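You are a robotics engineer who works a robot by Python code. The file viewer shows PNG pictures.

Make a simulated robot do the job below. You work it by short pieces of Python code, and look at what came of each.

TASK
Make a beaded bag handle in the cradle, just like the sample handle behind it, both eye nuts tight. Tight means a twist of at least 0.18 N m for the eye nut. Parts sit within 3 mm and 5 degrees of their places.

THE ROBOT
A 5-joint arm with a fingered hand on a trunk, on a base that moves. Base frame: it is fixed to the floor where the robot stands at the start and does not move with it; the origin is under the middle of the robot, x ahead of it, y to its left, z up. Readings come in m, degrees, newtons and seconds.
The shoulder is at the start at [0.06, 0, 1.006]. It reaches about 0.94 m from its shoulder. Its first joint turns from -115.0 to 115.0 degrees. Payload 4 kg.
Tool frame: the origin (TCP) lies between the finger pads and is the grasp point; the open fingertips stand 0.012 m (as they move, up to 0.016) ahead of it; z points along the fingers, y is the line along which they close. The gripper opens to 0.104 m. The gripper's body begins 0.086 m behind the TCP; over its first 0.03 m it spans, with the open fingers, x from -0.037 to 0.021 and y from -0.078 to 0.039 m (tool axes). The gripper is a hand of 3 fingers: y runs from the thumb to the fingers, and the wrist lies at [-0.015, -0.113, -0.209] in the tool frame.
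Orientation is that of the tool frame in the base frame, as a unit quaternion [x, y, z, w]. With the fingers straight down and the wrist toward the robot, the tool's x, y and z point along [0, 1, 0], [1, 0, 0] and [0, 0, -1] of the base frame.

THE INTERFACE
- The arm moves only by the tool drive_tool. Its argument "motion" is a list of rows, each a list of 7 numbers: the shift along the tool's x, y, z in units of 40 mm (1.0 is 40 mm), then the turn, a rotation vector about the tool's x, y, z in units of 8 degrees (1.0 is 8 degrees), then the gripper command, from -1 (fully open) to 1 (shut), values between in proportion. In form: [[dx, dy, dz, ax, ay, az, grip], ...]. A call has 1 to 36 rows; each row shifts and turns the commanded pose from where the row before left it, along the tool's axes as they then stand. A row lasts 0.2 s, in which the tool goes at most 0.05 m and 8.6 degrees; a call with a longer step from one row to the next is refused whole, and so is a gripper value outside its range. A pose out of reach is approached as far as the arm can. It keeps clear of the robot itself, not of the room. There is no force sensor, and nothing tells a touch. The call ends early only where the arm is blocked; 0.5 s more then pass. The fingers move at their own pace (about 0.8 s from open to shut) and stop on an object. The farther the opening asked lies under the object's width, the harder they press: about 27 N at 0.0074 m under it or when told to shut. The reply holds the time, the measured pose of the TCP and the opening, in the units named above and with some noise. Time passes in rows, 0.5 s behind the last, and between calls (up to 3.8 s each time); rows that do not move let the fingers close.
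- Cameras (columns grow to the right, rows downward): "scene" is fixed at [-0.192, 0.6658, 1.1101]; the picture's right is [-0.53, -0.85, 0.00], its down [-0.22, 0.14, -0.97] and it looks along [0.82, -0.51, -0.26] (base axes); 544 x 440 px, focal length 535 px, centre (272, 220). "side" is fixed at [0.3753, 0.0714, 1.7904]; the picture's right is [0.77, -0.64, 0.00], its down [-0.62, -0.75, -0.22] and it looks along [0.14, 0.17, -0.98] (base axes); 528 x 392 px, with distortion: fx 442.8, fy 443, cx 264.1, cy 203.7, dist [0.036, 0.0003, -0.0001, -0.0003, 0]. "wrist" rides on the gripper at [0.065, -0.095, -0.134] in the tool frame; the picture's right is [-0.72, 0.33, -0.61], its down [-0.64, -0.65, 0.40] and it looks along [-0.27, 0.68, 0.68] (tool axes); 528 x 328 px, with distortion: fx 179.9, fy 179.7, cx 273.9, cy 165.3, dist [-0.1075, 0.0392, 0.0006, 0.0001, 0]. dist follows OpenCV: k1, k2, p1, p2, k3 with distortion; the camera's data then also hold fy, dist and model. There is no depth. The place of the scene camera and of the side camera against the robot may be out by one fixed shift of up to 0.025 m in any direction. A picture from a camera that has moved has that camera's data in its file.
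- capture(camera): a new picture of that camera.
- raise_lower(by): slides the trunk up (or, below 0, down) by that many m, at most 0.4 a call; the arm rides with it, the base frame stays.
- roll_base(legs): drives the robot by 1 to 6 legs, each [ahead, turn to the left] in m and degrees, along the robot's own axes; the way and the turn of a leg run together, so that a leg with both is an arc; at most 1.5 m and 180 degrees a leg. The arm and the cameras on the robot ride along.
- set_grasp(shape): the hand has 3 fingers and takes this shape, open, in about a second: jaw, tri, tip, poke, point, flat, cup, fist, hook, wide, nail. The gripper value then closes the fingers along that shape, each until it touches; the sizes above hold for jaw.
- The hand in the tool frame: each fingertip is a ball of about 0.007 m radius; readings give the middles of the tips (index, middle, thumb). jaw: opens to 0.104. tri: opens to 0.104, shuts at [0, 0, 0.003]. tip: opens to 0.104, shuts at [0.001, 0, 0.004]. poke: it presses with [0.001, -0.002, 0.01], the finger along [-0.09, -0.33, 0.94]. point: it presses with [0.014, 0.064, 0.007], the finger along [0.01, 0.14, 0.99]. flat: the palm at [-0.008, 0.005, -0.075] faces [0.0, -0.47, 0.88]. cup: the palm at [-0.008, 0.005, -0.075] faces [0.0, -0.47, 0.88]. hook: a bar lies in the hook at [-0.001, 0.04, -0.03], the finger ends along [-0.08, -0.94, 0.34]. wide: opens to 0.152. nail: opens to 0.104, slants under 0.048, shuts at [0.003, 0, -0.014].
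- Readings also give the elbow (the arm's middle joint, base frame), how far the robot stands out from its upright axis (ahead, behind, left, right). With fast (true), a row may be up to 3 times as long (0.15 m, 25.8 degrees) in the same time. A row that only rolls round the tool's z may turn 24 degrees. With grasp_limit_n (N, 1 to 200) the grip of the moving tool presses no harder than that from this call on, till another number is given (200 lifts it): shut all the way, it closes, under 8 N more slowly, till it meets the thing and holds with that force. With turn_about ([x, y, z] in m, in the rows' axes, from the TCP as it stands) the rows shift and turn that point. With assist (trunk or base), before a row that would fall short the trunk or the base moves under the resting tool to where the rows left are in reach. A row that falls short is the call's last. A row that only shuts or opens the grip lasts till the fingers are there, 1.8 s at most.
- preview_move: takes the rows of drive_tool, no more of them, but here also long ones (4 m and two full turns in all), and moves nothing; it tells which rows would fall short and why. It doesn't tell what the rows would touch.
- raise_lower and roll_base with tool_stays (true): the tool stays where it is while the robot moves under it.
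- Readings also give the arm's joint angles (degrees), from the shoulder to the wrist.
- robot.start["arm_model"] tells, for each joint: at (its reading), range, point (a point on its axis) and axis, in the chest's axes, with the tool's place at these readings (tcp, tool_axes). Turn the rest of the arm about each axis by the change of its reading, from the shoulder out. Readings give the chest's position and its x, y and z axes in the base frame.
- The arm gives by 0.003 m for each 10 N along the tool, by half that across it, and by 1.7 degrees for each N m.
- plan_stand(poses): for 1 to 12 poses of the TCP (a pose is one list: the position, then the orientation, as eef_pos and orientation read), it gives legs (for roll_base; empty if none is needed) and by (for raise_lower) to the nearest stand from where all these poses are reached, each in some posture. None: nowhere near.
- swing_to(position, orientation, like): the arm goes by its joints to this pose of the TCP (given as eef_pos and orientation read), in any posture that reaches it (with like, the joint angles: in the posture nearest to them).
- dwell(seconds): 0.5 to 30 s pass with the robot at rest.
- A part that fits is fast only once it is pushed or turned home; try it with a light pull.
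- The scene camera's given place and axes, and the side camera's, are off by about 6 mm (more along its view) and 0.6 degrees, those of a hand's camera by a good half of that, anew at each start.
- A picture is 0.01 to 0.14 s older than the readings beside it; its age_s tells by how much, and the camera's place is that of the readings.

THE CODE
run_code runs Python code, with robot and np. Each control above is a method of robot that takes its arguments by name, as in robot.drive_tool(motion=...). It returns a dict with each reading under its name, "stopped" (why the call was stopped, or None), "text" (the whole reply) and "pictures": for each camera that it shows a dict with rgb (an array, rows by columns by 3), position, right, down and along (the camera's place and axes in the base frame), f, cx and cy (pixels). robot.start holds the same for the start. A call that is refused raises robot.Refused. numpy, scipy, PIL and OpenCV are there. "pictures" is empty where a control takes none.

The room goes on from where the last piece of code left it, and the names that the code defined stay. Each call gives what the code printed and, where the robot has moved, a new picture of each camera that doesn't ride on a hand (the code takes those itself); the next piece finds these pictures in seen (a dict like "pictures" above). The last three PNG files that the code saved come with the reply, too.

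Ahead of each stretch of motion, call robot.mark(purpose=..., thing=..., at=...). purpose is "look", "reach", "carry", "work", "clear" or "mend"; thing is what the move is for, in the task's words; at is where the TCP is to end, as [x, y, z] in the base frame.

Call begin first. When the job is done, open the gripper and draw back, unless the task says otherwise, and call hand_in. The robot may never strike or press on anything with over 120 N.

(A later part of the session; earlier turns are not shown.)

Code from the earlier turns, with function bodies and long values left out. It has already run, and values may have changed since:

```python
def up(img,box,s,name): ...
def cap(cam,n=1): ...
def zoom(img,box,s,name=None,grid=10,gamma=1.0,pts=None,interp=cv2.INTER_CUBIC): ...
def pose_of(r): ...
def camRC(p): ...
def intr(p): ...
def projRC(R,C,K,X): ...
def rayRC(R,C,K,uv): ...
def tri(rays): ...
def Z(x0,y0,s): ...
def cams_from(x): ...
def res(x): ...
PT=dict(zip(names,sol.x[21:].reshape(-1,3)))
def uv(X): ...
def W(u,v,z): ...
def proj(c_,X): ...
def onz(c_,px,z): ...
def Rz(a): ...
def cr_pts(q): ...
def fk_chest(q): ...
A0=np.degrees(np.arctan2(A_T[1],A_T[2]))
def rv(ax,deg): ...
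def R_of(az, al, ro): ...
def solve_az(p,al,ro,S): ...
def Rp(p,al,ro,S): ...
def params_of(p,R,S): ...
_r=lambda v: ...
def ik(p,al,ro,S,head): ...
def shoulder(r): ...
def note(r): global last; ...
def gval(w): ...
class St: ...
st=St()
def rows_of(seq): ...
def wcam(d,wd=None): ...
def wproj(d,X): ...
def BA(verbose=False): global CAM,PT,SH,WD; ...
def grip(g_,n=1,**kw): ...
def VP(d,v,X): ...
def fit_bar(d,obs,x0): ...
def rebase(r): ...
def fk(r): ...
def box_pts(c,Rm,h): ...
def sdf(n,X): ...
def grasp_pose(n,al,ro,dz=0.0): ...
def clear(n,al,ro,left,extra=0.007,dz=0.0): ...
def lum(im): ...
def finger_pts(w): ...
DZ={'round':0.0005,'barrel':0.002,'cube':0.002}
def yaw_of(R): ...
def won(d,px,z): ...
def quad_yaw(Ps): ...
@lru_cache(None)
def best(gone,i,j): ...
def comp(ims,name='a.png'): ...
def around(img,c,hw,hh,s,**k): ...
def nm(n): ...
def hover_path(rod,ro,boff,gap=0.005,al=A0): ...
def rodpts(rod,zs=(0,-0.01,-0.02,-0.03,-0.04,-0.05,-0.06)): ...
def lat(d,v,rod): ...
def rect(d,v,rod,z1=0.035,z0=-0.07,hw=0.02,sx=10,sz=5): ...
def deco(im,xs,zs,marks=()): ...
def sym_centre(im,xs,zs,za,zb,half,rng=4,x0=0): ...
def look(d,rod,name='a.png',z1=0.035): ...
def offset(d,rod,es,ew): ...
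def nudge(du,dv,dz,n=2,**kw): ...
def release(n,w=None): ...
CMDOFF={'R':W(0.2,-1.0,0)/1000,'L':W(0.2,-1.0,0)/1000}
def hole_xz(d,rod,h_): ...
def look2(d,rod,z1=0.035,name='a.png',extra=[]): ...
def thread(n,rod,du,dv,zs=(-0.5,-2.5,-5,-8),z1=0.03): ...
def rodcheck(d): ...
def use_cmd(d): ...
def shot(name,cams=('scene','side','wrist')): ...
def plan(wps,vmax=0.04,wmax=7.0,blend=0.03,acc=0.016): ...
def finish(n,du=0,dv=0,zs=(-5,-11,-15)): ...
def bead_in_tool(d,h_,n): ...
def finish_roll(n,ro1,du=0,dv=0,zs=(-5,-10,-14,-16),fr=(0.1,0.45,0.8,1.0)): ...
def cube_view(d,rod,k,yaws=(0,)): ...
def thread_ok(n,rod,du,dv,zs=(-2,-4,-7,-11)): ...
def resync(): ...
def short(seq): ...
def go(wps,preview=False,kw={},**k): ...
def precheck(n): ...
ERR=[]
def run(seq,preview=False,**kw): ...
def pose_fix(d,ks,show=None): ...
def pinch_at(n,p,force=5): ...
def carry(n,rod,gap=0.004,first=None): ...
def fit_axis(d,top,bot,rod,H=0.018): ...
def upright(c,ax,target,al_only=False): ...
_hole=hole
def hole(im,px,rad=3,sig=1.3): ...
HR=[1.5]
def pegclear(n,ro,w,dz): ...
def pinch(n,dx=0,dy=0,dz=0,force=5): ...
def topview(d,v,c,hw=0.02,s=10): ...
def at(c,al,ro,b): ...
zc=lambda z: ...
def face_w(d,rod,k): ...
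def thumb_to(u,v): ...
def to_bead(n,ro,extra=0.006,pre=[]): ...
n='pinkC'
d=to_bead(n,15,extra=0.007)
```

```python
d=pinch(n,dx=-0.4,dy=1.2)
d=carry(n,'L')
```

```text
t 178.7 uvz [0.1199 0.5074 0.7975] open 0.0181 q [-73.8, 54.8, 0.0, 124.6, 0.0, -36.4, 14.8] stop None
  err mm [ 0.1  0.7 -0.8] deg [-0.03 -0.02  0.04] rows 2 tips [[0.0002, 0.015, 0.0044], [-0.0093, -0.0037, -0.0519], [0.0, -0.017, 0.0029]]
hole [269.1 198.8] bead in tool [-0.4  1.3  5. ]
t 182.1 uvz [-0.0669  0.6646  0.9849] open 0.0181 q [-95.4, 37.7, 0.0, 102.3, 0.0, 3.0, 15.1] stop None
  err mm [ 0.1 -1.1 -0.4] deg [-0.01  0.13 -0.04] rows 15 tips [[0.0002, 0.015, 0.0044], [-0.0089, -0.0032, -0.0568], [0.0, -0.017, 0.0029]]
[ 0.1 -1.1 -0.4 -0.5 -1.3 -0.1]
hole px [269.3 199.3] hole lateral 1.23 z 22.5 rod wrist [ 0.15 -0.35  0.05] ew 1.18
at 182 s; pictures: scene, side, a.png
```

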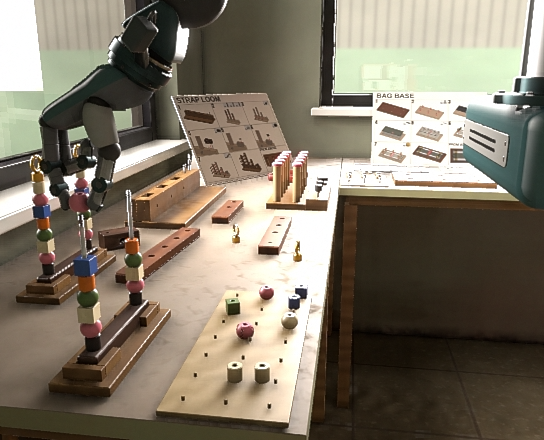

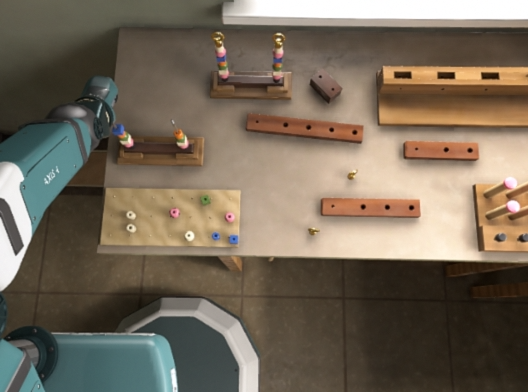

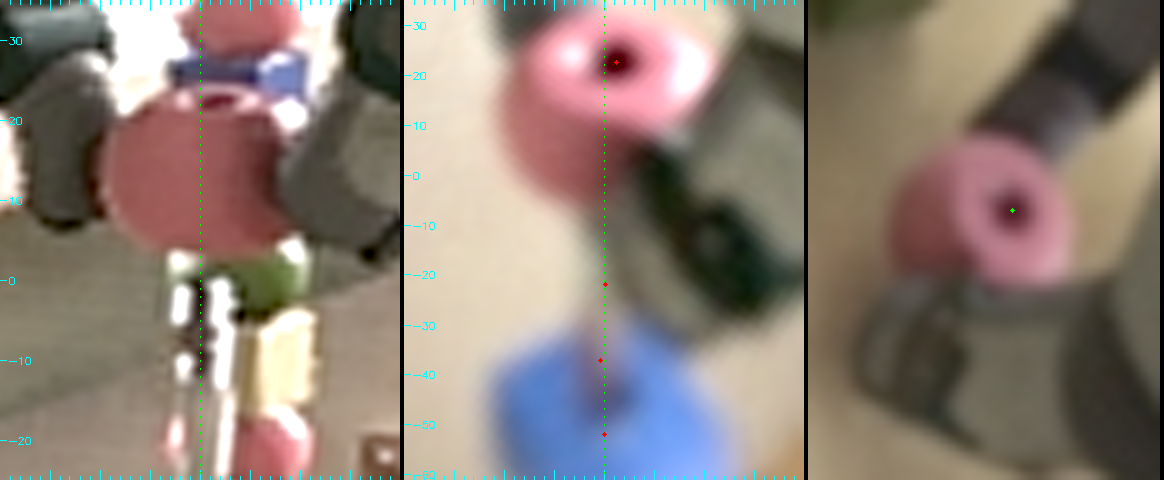

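```python
if thread_ok(n,'L',-0.1,0.7,zs=(-2,-4,-7,-11)):
    finish(n,zs=(-7,-17,-26,-30))
left=['cbar1','cbar2','cracked','cround','gcube','bbar','bcube2','pinkD']
for k in('cbar1','cbar2'):
    print(k,[(ro,round(float(clear(k,A0,ro,left,0.005,0.002)[0])*1000,1),round(float(pegclear(k,ro,0.021,0.002))*1000,1)) for ro in(-50,-45,-40,-35,30,35,40,45,50)])
```

```text
t 183.2 uvz [-0.0668  0.6658  0.9749] open 0.0181 q [-95.4, 38.9, 0.0, 102.3, 0.0, 1.9, 15.1] stop None
  err mm [ 0.3 -0.6  0.6] deg [-0.01  0.13 -0.04] rows 4 tips [[0.0002, 0.015, 0.0044], [-0.0089, -0.0032, -0.0568], [0.0, -0.017, 0.0029]]
hole px [269.3 199.3] hole lateral 0.78 z 12.3 rod wrist [ 0.35 -1.55  0.05] ew 0.73
shift in hand [0. 0.] dz 0.6 0.3 OK
t 184.5 uvz [-0.0685  0.6656  0.9437] open 0.0181 q [-95.4, 42.8, 0.0, 101.7, 0.0, -1.4, 15.1] stop None
  err mm [-1.4 -0.8 -0.6] deg [-0.01  0.13 -0.04] rows 4 tips [[0.0002, 0.015, 0.0044], [-0.0089, -0.0032, -0.0568], [0.0, -0.017, 0.0029]]
t 185.9 uvz [-0.0684  0.6658  0.9439] open 0.0283 q [-95.4, 42.8, 0.0, 101.7, 0.0, -1.4, 15.1] stop None
  err mm [-1.3 -0.6 -0.4] tips [[0.0, 0.022, 0.0036], [-0.0085, -0.005, -0.0501], [-0.0003, -0.0235, 0.0021]]
cbar1 [(-50, 2.0, 23.5), (-45, 0.9, 24.8), (-40, -0.3, 24.8), (-35, -1.4, 23.7), (30, -3.8, 19.5), (35, -2.8, 20.2), (40, -1.8, 21.0), (45, -0.8, 21.8), (50, 0.2, 22.7)]
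cbar2 [(-50, 4.9, 8.5), (-45, 3.7, 7.5), (-40, 2.4, 6.6), (-35, 1.2, 5.6), (30, -2.0, -3.5), (35, -0.0, -2.3), (40, 1.6, -1.0), (45, 3.0, -0.3), (50, 4.1, 0.4)]
at 186 s; pictures: scene, side, b.png
```

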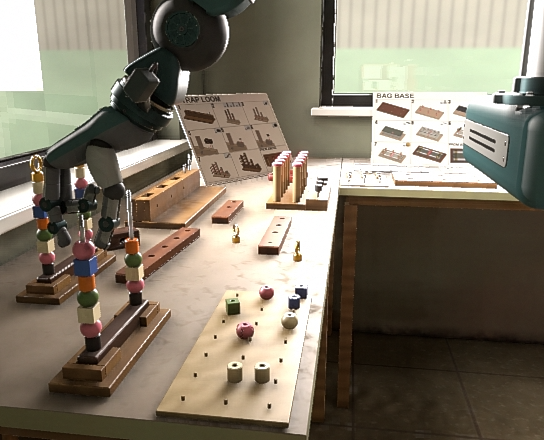

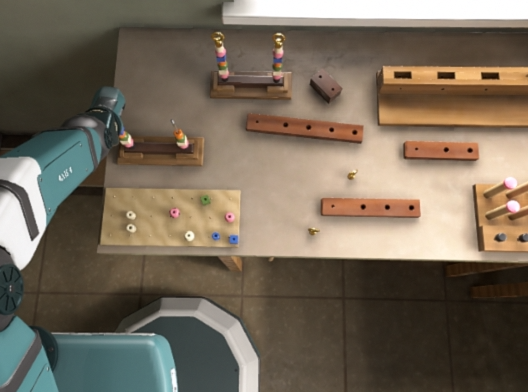

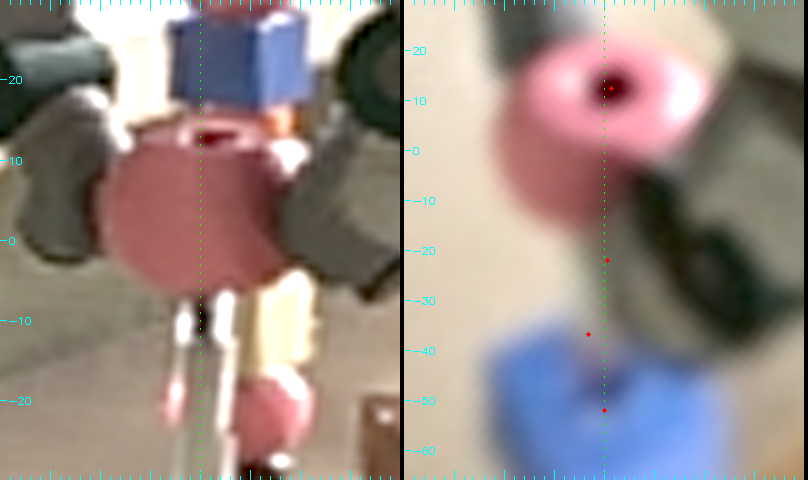

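```python
n='cbar2'; DZ['barrel']=0.001
d=to_bead(n,-40,extra=0.007)
```

```text
t 190.0 uvz [-0.0618  0.4777  0.8002] open 0.0247 q [-101.8, 53.4, 0.0, 129.9, 0.0, -40.4, -39.9] stop None
  err mm [-1.8  1.3  2.2] deg [ 0.09  0.13 -0.04] rows 19 tips [[-0.0003, 0.0174, 0.0046], [-0.0085, -0.0045, -0.0471], [0.0005, -0.0191, 0.0036]]
[-1.8  1.3  2.2 -1.3 -1.   1.8]
hole [269.6 204.6] bead in tool [ 1.4 -2.3  4.8]
at 190 s; pictures: scene, side, a.png
```

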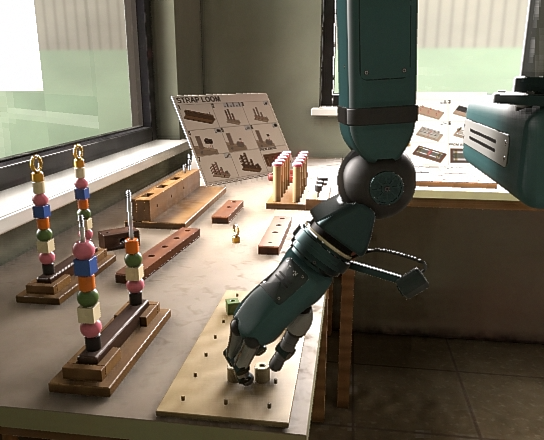

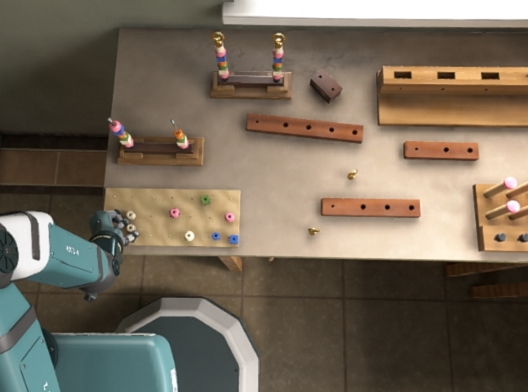

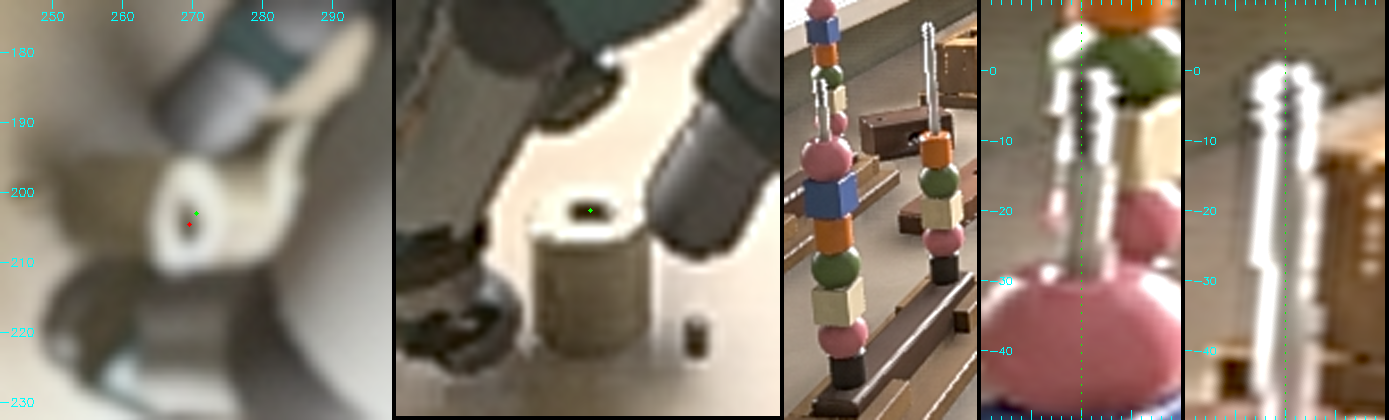

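```python
p=st.p+st.R@np.array([0,-1.2,0])/1000; p[2]=st.p[2]-0.0016
r=run([(p,st.al,st.ro,st.g),(p,st.al,st.ro,1.0)],grasp_limit_n=4)
d=shot('grip_'+n); h_=_hole(d['wrist'],(270,201.5),2.2,1.3); st.h=h_; print(h_,np.round(bead_in_tool(d,h_,n)*1000,1))
comp([around(d['wrist'],(264,203),20,18,10,gamma=0.8,grid=5,pts=[h_]),around(d['scene'],proj('scene',PT[n])[0]+[0,5],18,18,10,gamma=0.8,grid=5),around(d['side'],proj('side',PT[n])[0],12,12,15,pts=proj('side',PT[n]),gamma=0.8,grid=5)])
```

```text
t 191.4 uvz [-0.0623  0.4771  0.8016] open 0.0037 q [-101.9, 53.4, 0.0, 130.0, 0.0, -41.1, -39.8] stop None
  err mm [-3.2  1.6  5.2] deg [0.73 0.26 0.18] rows 2 tips [[0.0003, 0.0129, 0.0049], [-0.0089, -0.0031, -0.0515], [-0.0005, -0.0118, 0.0052]]
[270.6875 203.5625] [ 1.6 -2.   2.9]
at 191 s; pictures: scene, side, a.png
```

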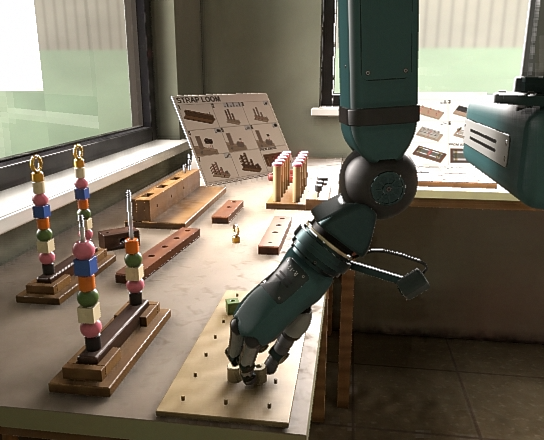

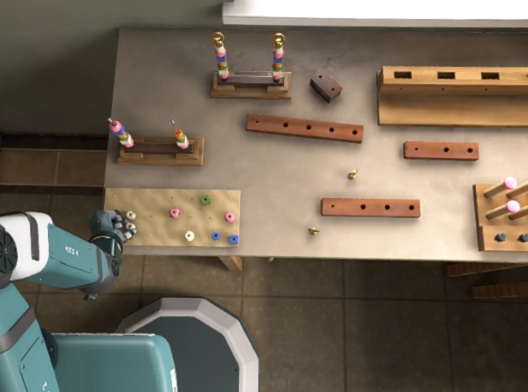

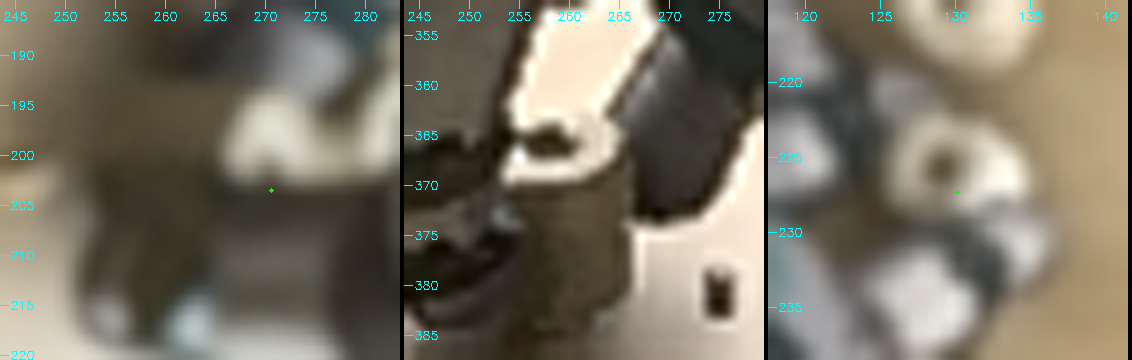

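```python
st.b=np.array([0.002,0.0008,0.007]); st.h=np.array([270.3,200.8]); HR[0]=1.5
d=carry(n,'L',gap=0.006,first=[(st.p+[0,0,0.032],A0,st.ro,1.0,0.008),(st.p+W(0.005,0.03,0.08),A0,st.ro,1.0,0.02)])
comp([around(d['wrist'],(264,203),20,18,11,gamma=0.8,grid=5),around(d['scene'],proj('scene',PT['Lt'])[0]-[0,10],18,18,11,gamma=0.7,grid=5,pts=proj('scene',rodpts('L',(0,0.024)))),around(d['side'],proj('side',PT['Lt'])[0]-[3,3],12,12,16,pts=proj('side',rodpts('L',(0,0.024))),gamma=0.8,grid=5)],'b.png')
```

```text
t 194.4 uvz [-0.068   0.6656  0.9896] open 0.0014 q [-98.7, 37.5, 0.0, 100.9, 0.0, 4.7, -40.0] stop None
  err mm [-0.1 -0.8  0.1] deg [-0.12 -0.13 -0.08] rows 14 tips [[0.0004, 0.0134, 0.0063], [-0.0094, -0.0026, -0.0541], [0.0, -0.012, 0.0035]]
[-0.1 -0.8  0.1  0.1 -1.9 -0.6]
hole px [269.8 202.2] hole lateral 0.67 z 25.6 rod wrist [-2.25 -0.25  2.55] ew 0.92
at 194 s; pictures: scene, side, a.png, b.png
```

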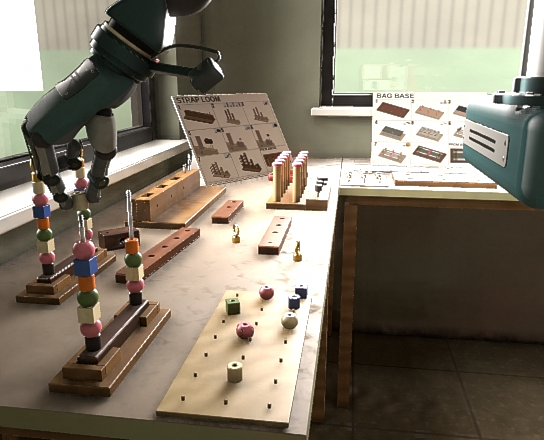

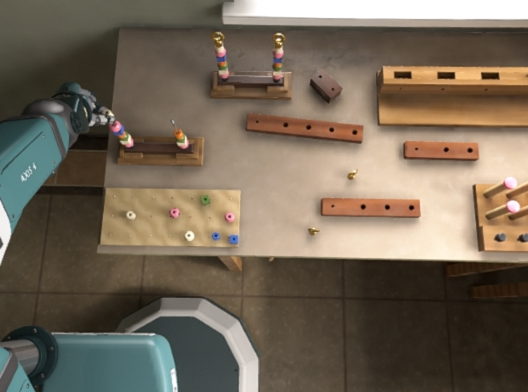

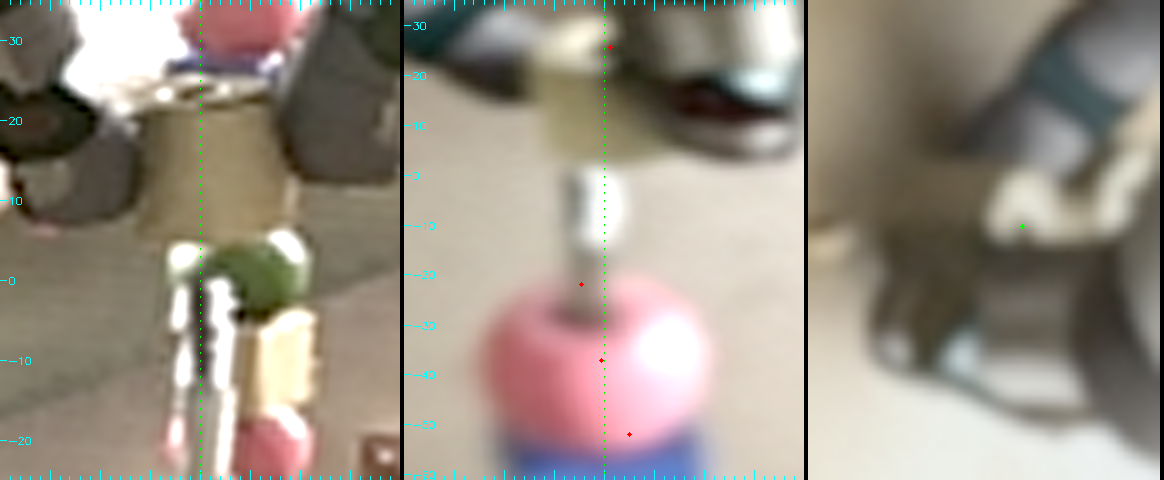

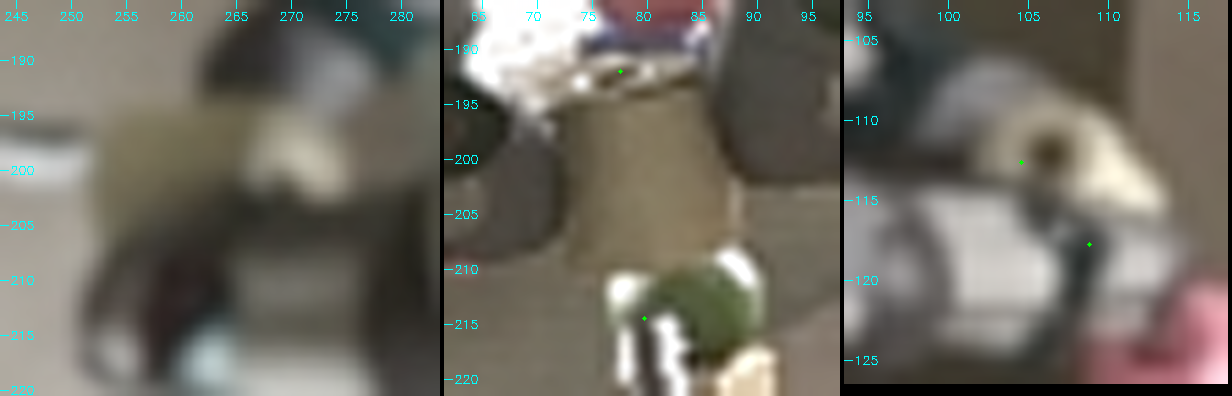

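```python
c,ax=fit_axis(d,[('scene',(77.6,192.4),.3),('side',(106.5,111.9),.3),('wrist',(270.3,202.8),.8)],[('scene',(80.8,208.6),.3),('wrist',(256.3,202.8),.9)],'L')
p,al,ro=upright(c,ax,PT['Lt']+[0,0,0.0125]); print(uv(p-st.p)*1000)
p_s,al_s,ro_s=st.p.copy(),st.al,st.ro
r=run([(p_s+(p-p_s)*f_+[0,0,0.001*(f_<1)],al_s+(al-al_s)*f_,ro_s+(ro-ro_s)*f_,1.0) for f_ in(0.35,0.8,1.0)]); print(np.round(ERR[-1],1))
d=shot('hov2_'+n)
look2(d,'L',extra=[around(d['side'],proj('side',PT['Lt'])[0]-[3,3],12,13,18,pts=proj('side',rodpts('L',(0,0.0215))),gamma=0.8,grid=5)])
```

```text
centre-rod [ 3.3  1.1 14.2] tilt deg [-3.1  4.3] res [-0.7 -1.  -0.7  0.4 -1.4  1.4 -0.5  0.3 -1.7  1.   0.   0.6]
al,ro 41.76232133808946 -36.380403290116384 b [-0.47043352  0.38770934  8.93281986]
[-3.02769073 -1.52482621 -1.74421377]
t 195.3 uvz [-0.0715  0.6642  0.9879] open 0.0014 q [-98.8, 36.7, 0.0, 105.0, 0.0, -3.6, -36.5] stop None
  err mm [-0.5 -0.6  0.1] deg [ 0.13 -0.14  0.03] rows 3 tips [[0.0004, 0.0134, 0.0063], [-0.0094, -0.0026, -0.0541], [0.0, -0.012, 0.0035]]
[-0.5 -0.6  0.1 -0.  -1.2 -0. ]
hole px [269.8 202.2] hole lateral -1.68 z 22.2 rod wrist [-2.15  1.15 -0.15] ew -1.53
at 195 s; pictures: scene, side, a.png
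```

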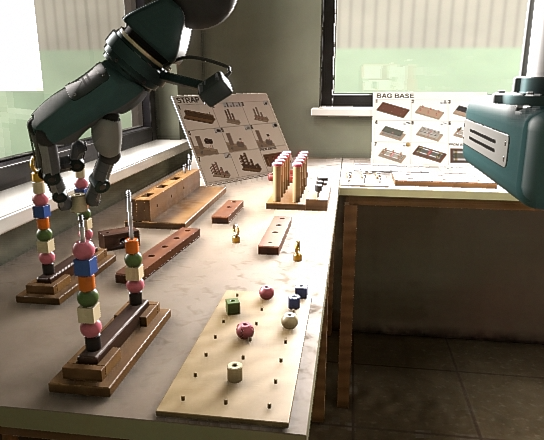

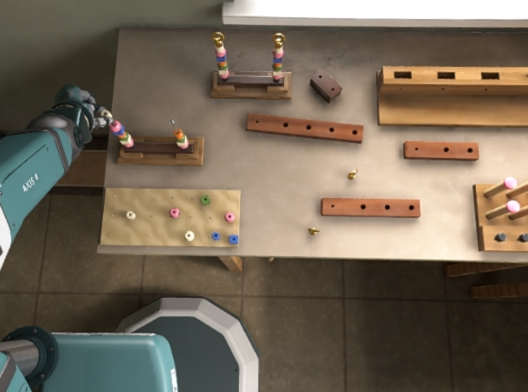

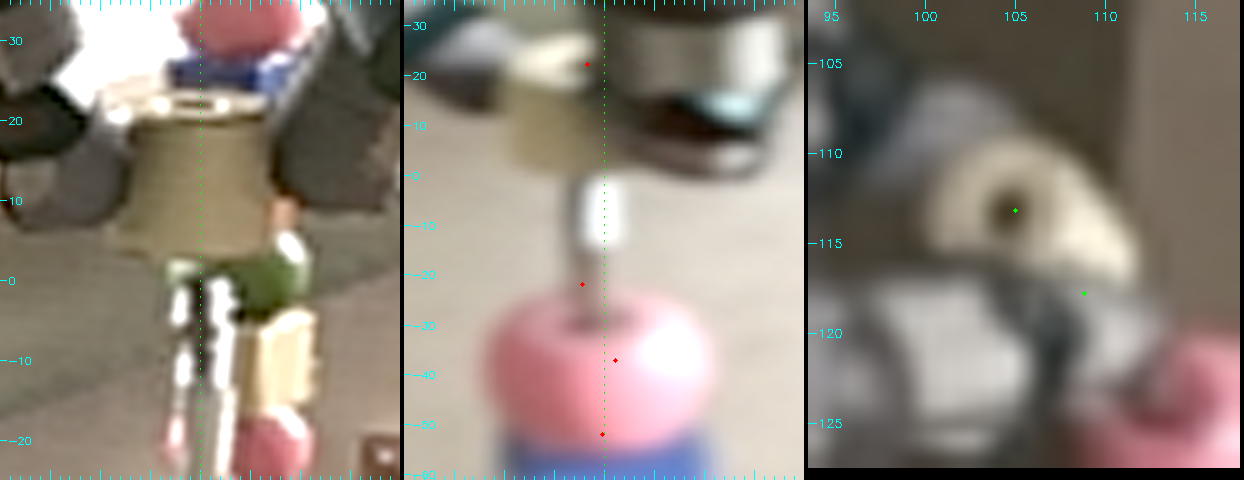

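```python
if thread_ok(n,'L',0.9,0.1,zs=(-1,-3,-6,-10)):
    finish(n,zs=(-6,-14,-18.5))
    n='bcube2'; DZ['cube']=0.003; d=to_bead(n,-24,extra=0.008)
    comp([cube_view(d,'L',5),cube_view(d,'L',2),around(d['scene'],proj('scene',PT['Lt']-[0,0,0.02])[0],20,30,8,grid=0)],'c.png')
```

```text
t 196.4 uvz [-0.0712  0.6657  0.978 ] open 0.0023 q [-98.8, 38.1, 0.0, 104.7, 0.0, -4.6, -36.5] stop None
  err mm [-1.2  0.8  0.2] deg [ 0.13 -0.14  0.11] rows 4 tips [[0.0004, 0.0134, 0.0063], [-0.0094, -0.0026, -0.0541], [0.0011, -0.014, 0.0044]]
hole px [269.6 202.1] hole lateral -0.95 z 12.1 rod wrist [-1.45  1.95  0.75] ew -1.7
shift in hand [-0.8  1.2] dz 0.2 -0.9 CHECK
at 196 s; pictures: scene, side, b.png
```

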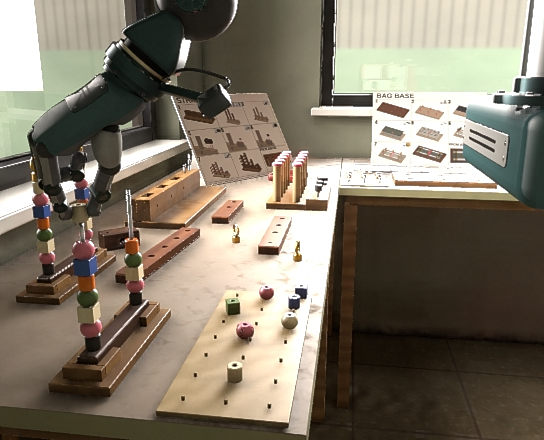

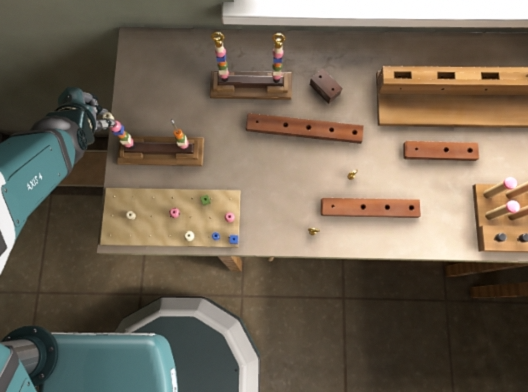

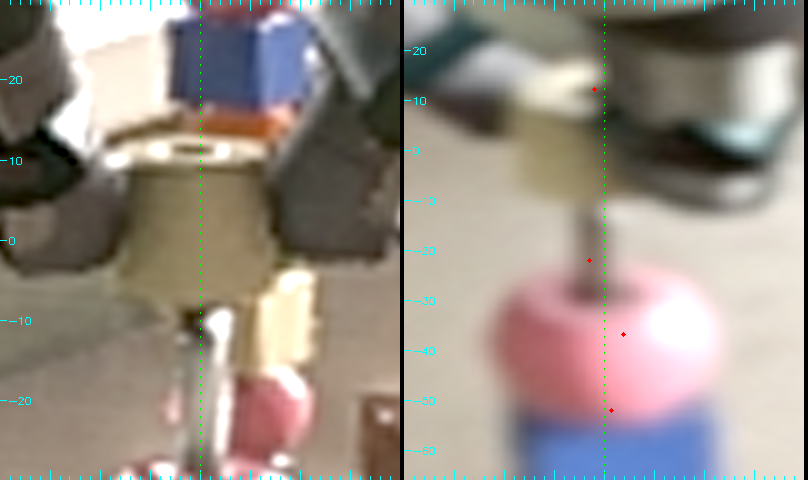

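```python
finish(n,zs=(-6,-14,-18))
n='bcube2'; DZ['cube']=0.003; d=to_bead(n,-24,extra=0.008)
comp([cube_view(d,'L',5),cube_view(d,'L',2),around(d['scene'],proj('scene',PT['Lt']-[0,0,0.02])[0],20,30,8,grid=0)],'c.png')
```

```text
t 197.3 uvz [-0.0705  0.6644  0.9607] open 0.0023 q [-98.7, 40.2, 0.0, 104.6, 0.0, -6.7, -36.6] stop None
  err mm [-0.4 -0.5  0.9] deg [ 0.13 -0.14  0.11] rows 3 tips [[0.0004, 0.0134, 0.0063], [-0.0094, -0.0026, -0.0541], [0.0011, -0.014, 0.0044]]
t 198.6 uvz [-0.0705  0.6644  0.9607] open 0.0246 q [-98.7, 40.2, 0.0, 104.7, 0.0, -6.7, -36.6] stop None
  err mm [-0.4 -0.5  0.9] tips [[0.0004, 0.02, 0.0042], [-0.0078, -0.004, -0.0492], [-0.0002, -0.0202, 0.0032]]
t 202.5 uvz [0.1731 0.4551 0.7993] open 0.0245 q [-68.2, 53.2, 0.0, 129.6, 0.0, -39.7, -23.8] stop None
  err mm [-0.7 -0.5 -0.9] deg [-0.02  0.   -0.11] rows 17 tips [[0.0004, 0.02, 0.0042], [-0.0076, -0.0044, -0.0482], [0.0002, -0.0208, 0.0036]]
[-0.7 -0.5 -0.9 -1.  -2.2 -0.8]
hole [270.9 200.9] bead in tool [-0.7  2.6  7.1]
at 202 s; pictures: scene, side, a.png, c.png
```

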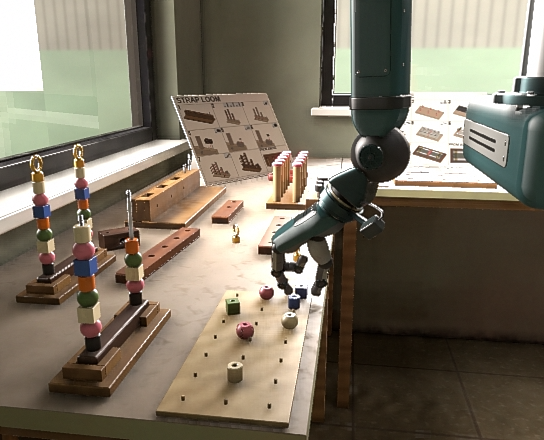

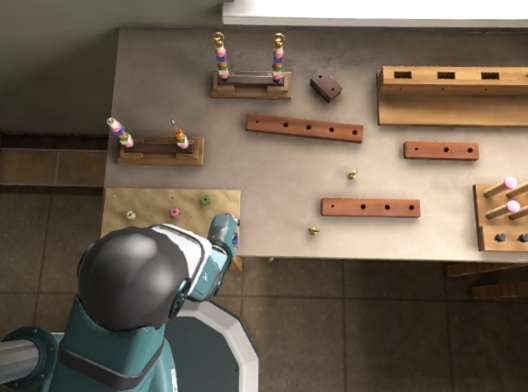

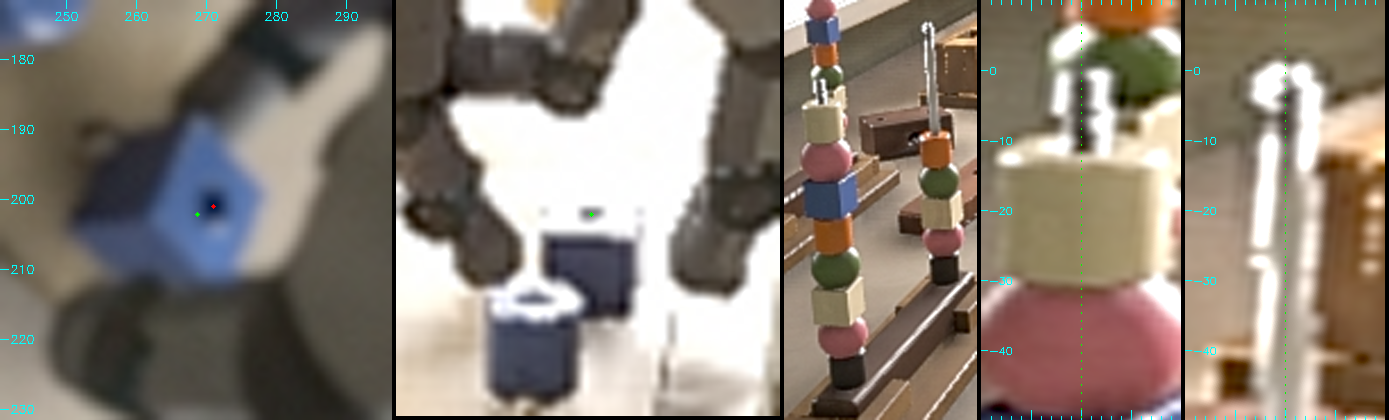

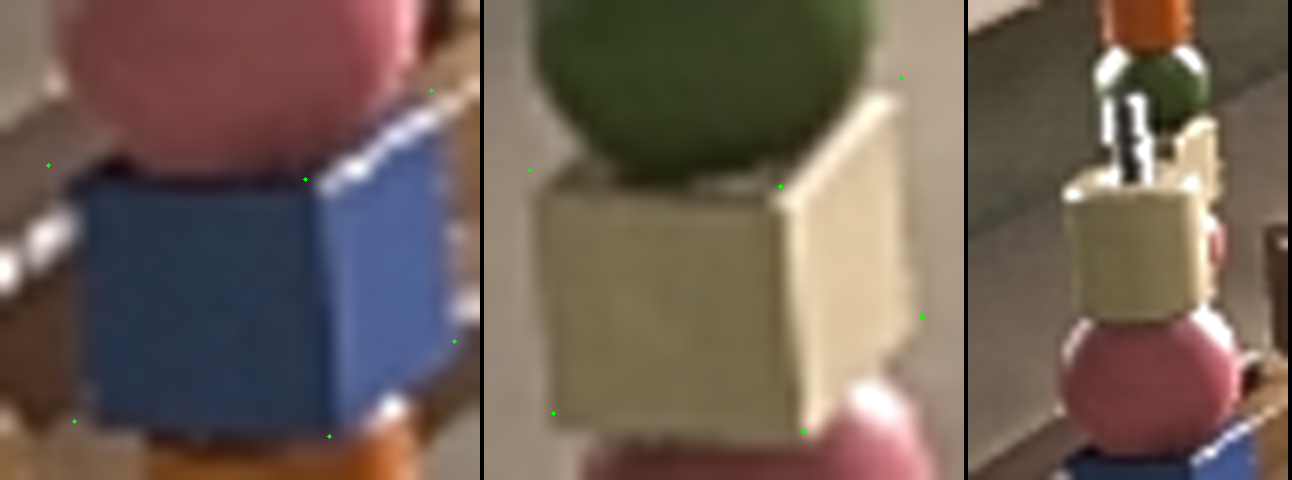

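```python
CMDOFF['R']=W(1.2,-0.6,0)/1000
p=st.p+st.R@np.array([-2.6,1.6,0])/1000; p[2]=st.p[2]+0.0005
r=run([(p,st.al,st.ro,st.g),(p,st.al,st.ro,1.0)],grasp_limit_n=4)
d=shot('grip_'+n); h_=_hole(d['wrist'],(268.5,199.5),3,1.5); st.h=h_; st.b=bead_in_tool(d,h_,n); print(h_,np.round(st.b*1000,1))
assert r['opening']<0.02
HR[0]=2.5
d=carry(n,'R',gap=0.005)
```

```text
t 204.0 uvz [0.1754 0.4561 0.7993] open 0.0117 q [-68.0, 53.2, 0.0, 129.2, 0.0, -39.2, -24.0] stop None
  err mm [-1.1 -1.  -1.4] deg [-0.22 -0.08 -0.04] rows 2 tips [[0.0004, 0.0132, 0.0043], [-0.0079, -0.0028, -0.0516], [0.0012, -0.0142, 0.0033]]
[269.3125 199.1875] [1.8 2.9 7. ]
t 207.4 uvz [0.0574 0.6623 0.9883] open 0.0114 q [-85.9, 36.8, 0.0, 102.4, 0.0, 3.7, -23.9] stop None
  err mm [ 0.1 -1.4 -0.3] deg [ 0.08  0.01 -0.19] rows 15 tips [[0.0004, 0.0132, 0.0043], [-0.0081, -0.0028, -0.0544], [0.0012, -0.0142, 0.0033]]
[ 0.1 -1.4 -0.3  0.1 -1.9 -0.9]
hole px [269.2 199.1] hole lateral 1.05 z 23.6 rod wrist [-1.35 -1.45 -1.75] ew 2.5
at 207 s; pictures: scene, side, a.png
```

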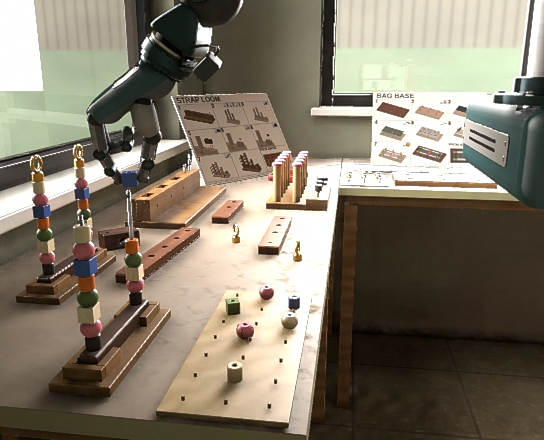

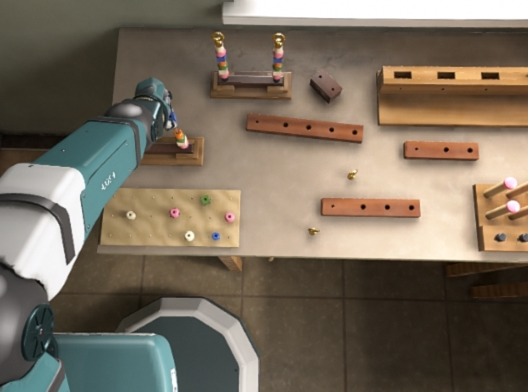

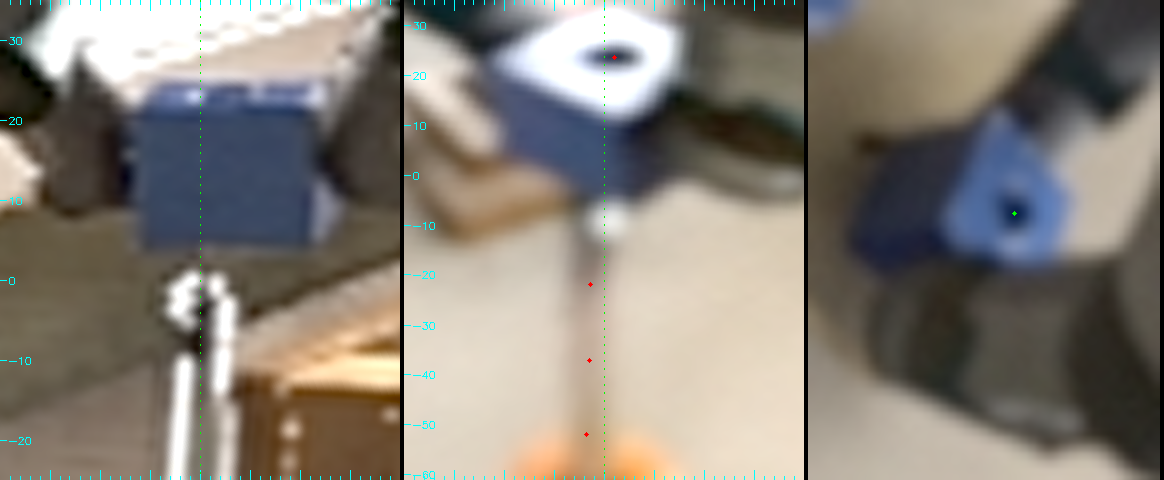

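```python
r=nudge(-0.4,3.4,-1.5,n=2)
st.p=st.p+W(0,-0.0013,-0.0006); st.R=Rp(st.p,st.al,st.ro,st.S); st.b=st.b+np.array([0,-0.001,0])
d=shot('hov2_'+n); look2(d,'R')
```

```text
t 208.2 uvz [0.0582 0.6667 0.9879] open 0.0114 q [-85.9, 37.4, 0.0, 101.5, 0.0, 4.0, -23.9] stop None
  err mm [ 1.3 -0.4  0.8] deg [ 0.03  0.11 -0.26] rows 2 tips [[0.0004, 0.0132, 0.0043], [-0.0081, -0.0028, -0.0544], [0.0012, -0.0142, 0.0033]]
hole px [269.2 199.1] hole lateral -0.37 z 22.9 rod wrist [-0.75 -0.55 -0.95] ew 0.38
at 208 s; pictures: scene, side, a.png
```

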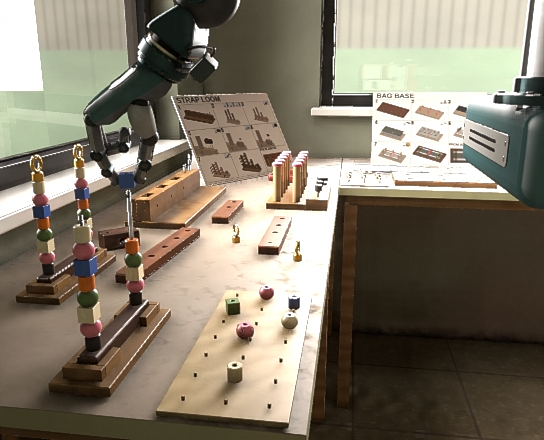

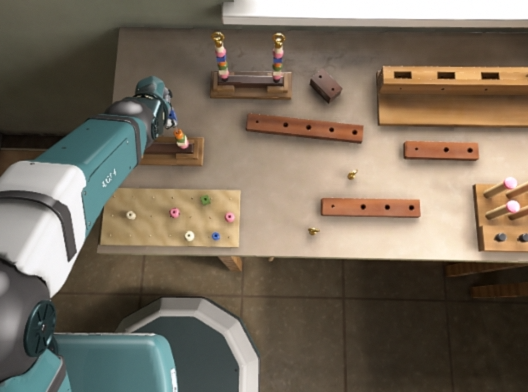

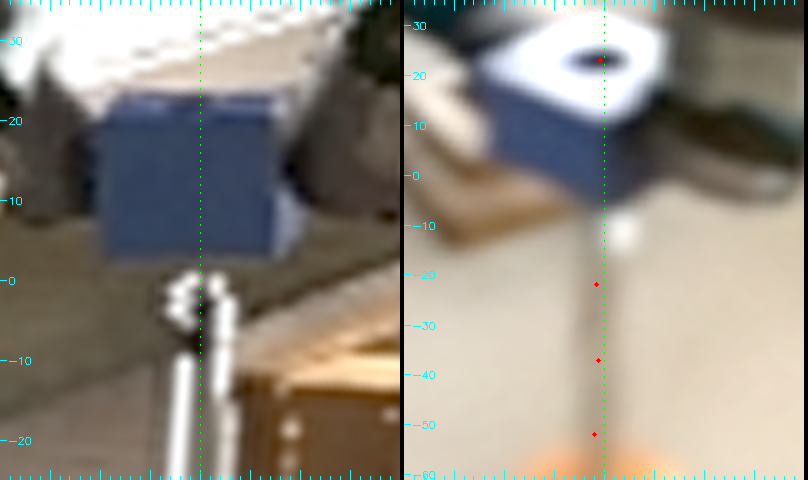

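```python
if thread_ok(n,'R',0.2,0.0,zs=(-1.5,-3.5,-6.5,-10.5)):
    d=finish_roll(n,-5.5,0,0,zs=(-6,-12,-18,-30,-43,-50,-52),fr=(0.05,0.35,0.7,0.95,1,1,1))
    comp([cube_view(d,'R',5),around(d['wrist'],(272,198),28,24,10,grid=0,gamma=0.8),topview(d,'wrist',PT['Rb']+[0,0,0.113],0.02,12)]); print(face_w(d,'R',5))
```

```text
t 209.5 uvz [0.0568 0.6661 0.9754] open 0.0115 q [-85.9, 38.6, 0.0, 101.5, 0.0, 2.8, -23.9] stop None
  err mm [-0.4  0.3 -0.6] deg [ 0.03  0.11 -0.23] rows 4 tips [[0.0004, 0.0132, 0.0043], [-0.0081, -0.0028, -0.0544], [0.0012, -0.0142, 0.0033]]
hole px [269.4 199.3] hole lateral 0.07 z 12.8 rod wrist [-0.35 -0.45 -0.65] ew 0.52
shift in hand [0.2 0.2] dz -0.6 0.2 OK
t 211.2 uvz [0.0581 0.6672 0.9234] open 0.0115 q [-84.7, 45.0, 0.0, 101.0, 0.0, -3.1, -5.7] stop None
  err mm [ 0.1  1.8 -0.4] deg [-0.07 -0.07  0.11] rows 7 tips [[0.0004, 0.0132, 0.0043], [-0.0081, -0.0028, -0.0544], [0.002, -0.0138, 0.0032]]
tool yaw -0.578184380919824
(np.float64(-11.9), np.float64(8.0), np.float64(10.3), 'front', np.float64(19.9))
at 211 s; pictures: scene, side, b.png, a.png
```

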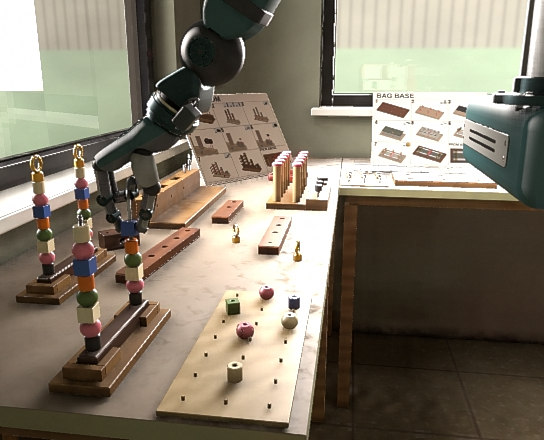

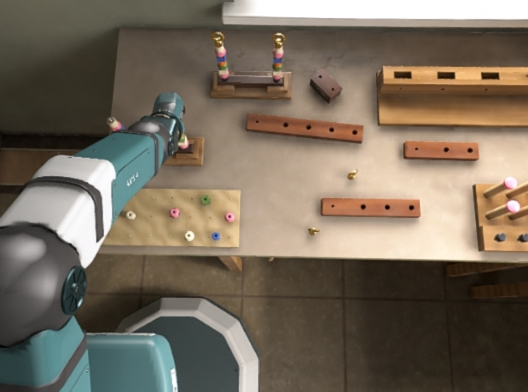

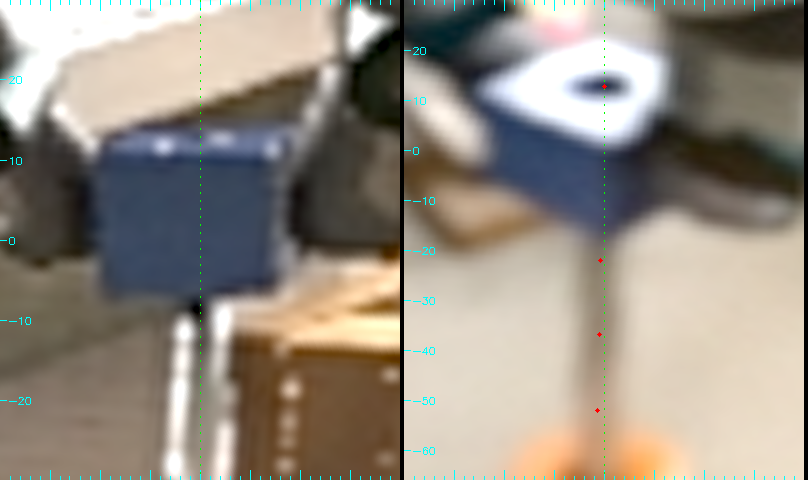

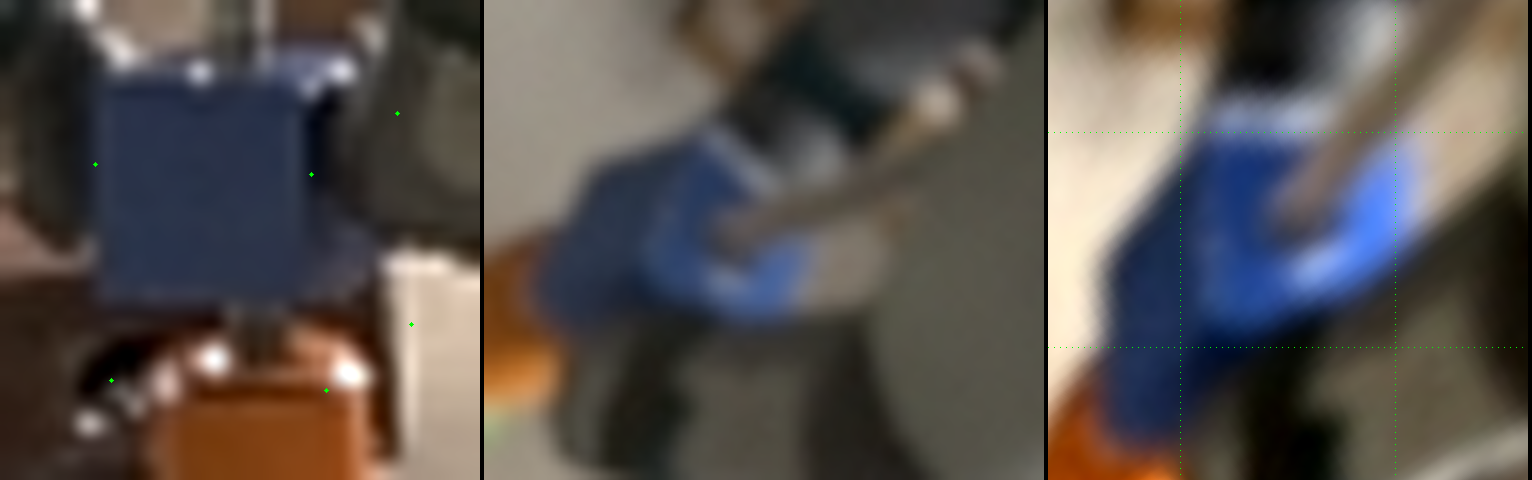

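```python
r=nudge(0,0,-6.0,n=2); release(n,0.032)
n='pinkD'; d=to_bead(n,8,extra=0.008)
comp([cube_view(d,'R',5),cube_view(d,'R',2),topview(d,'side',PT['Rb']+[0,0,0.108],0.02,12)],'b.png'); print(face_w(d,'R',5),face_w(d,'R',2))
```

```text
t 212.0 uvz [0.0581 0.6677 0.9184] open 0.0092 q [-84.8, 45.8, 0.0, 100.8, 0.0, -3.7, -5.6] stop None
  err mm [0.  2.3 0.6] deg [ 0.04 -0.04  0.12] rows 2 tips [[-0.0003, 0.0132, 0.0052], [-0.01, -0.0032, -0.0555], [0.0004, -0.0152, 0.0025]]
t 213.3 uvz [0.0585 0.6676 0.9179] open 0.0339 q [-84.8, 45.8, 0.0, 100.8, 0.0, -3.7, -5.7] stop None
  err mm [0.4 2.1 0.1] tips [[0.0004, 0.0229, 0.004], [-0.0092, -0.0042, -0.0467], [0.0016, -0.0243, 0.003]]
t 216.7 uvz [0.1612 0.5074 0.7988] open 0.0282 q [-69.2, 54.9, 0.0, 122.1, 0.0, -33.9, 8.1] stop None
  err mm [-2.2  0.9  0.4] deg [ 0.05  0.11 -0.06] rows 16 tips [[-0.0007, 0.0218, 0.0043], [-0.0092, -0.0042, -0.0467], [0.0001, -0.0228, 0.0036]]
[-2.2  0.9  0.4 -0.6 -0.9 -0.6]
hole [269.7 199.9] bead in tool [-0.8  0.5  5. ]
(np.float64(-13.8), np.float64(3.2), np.float64(10.4), 'front', np.float64(17.0)) (np.float64(-11.5), np.float64(5.2), np.float64(11.7), 'front', np.float64(16.7))
at 217 s; pictures: scene, side, a.png, b.png
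```

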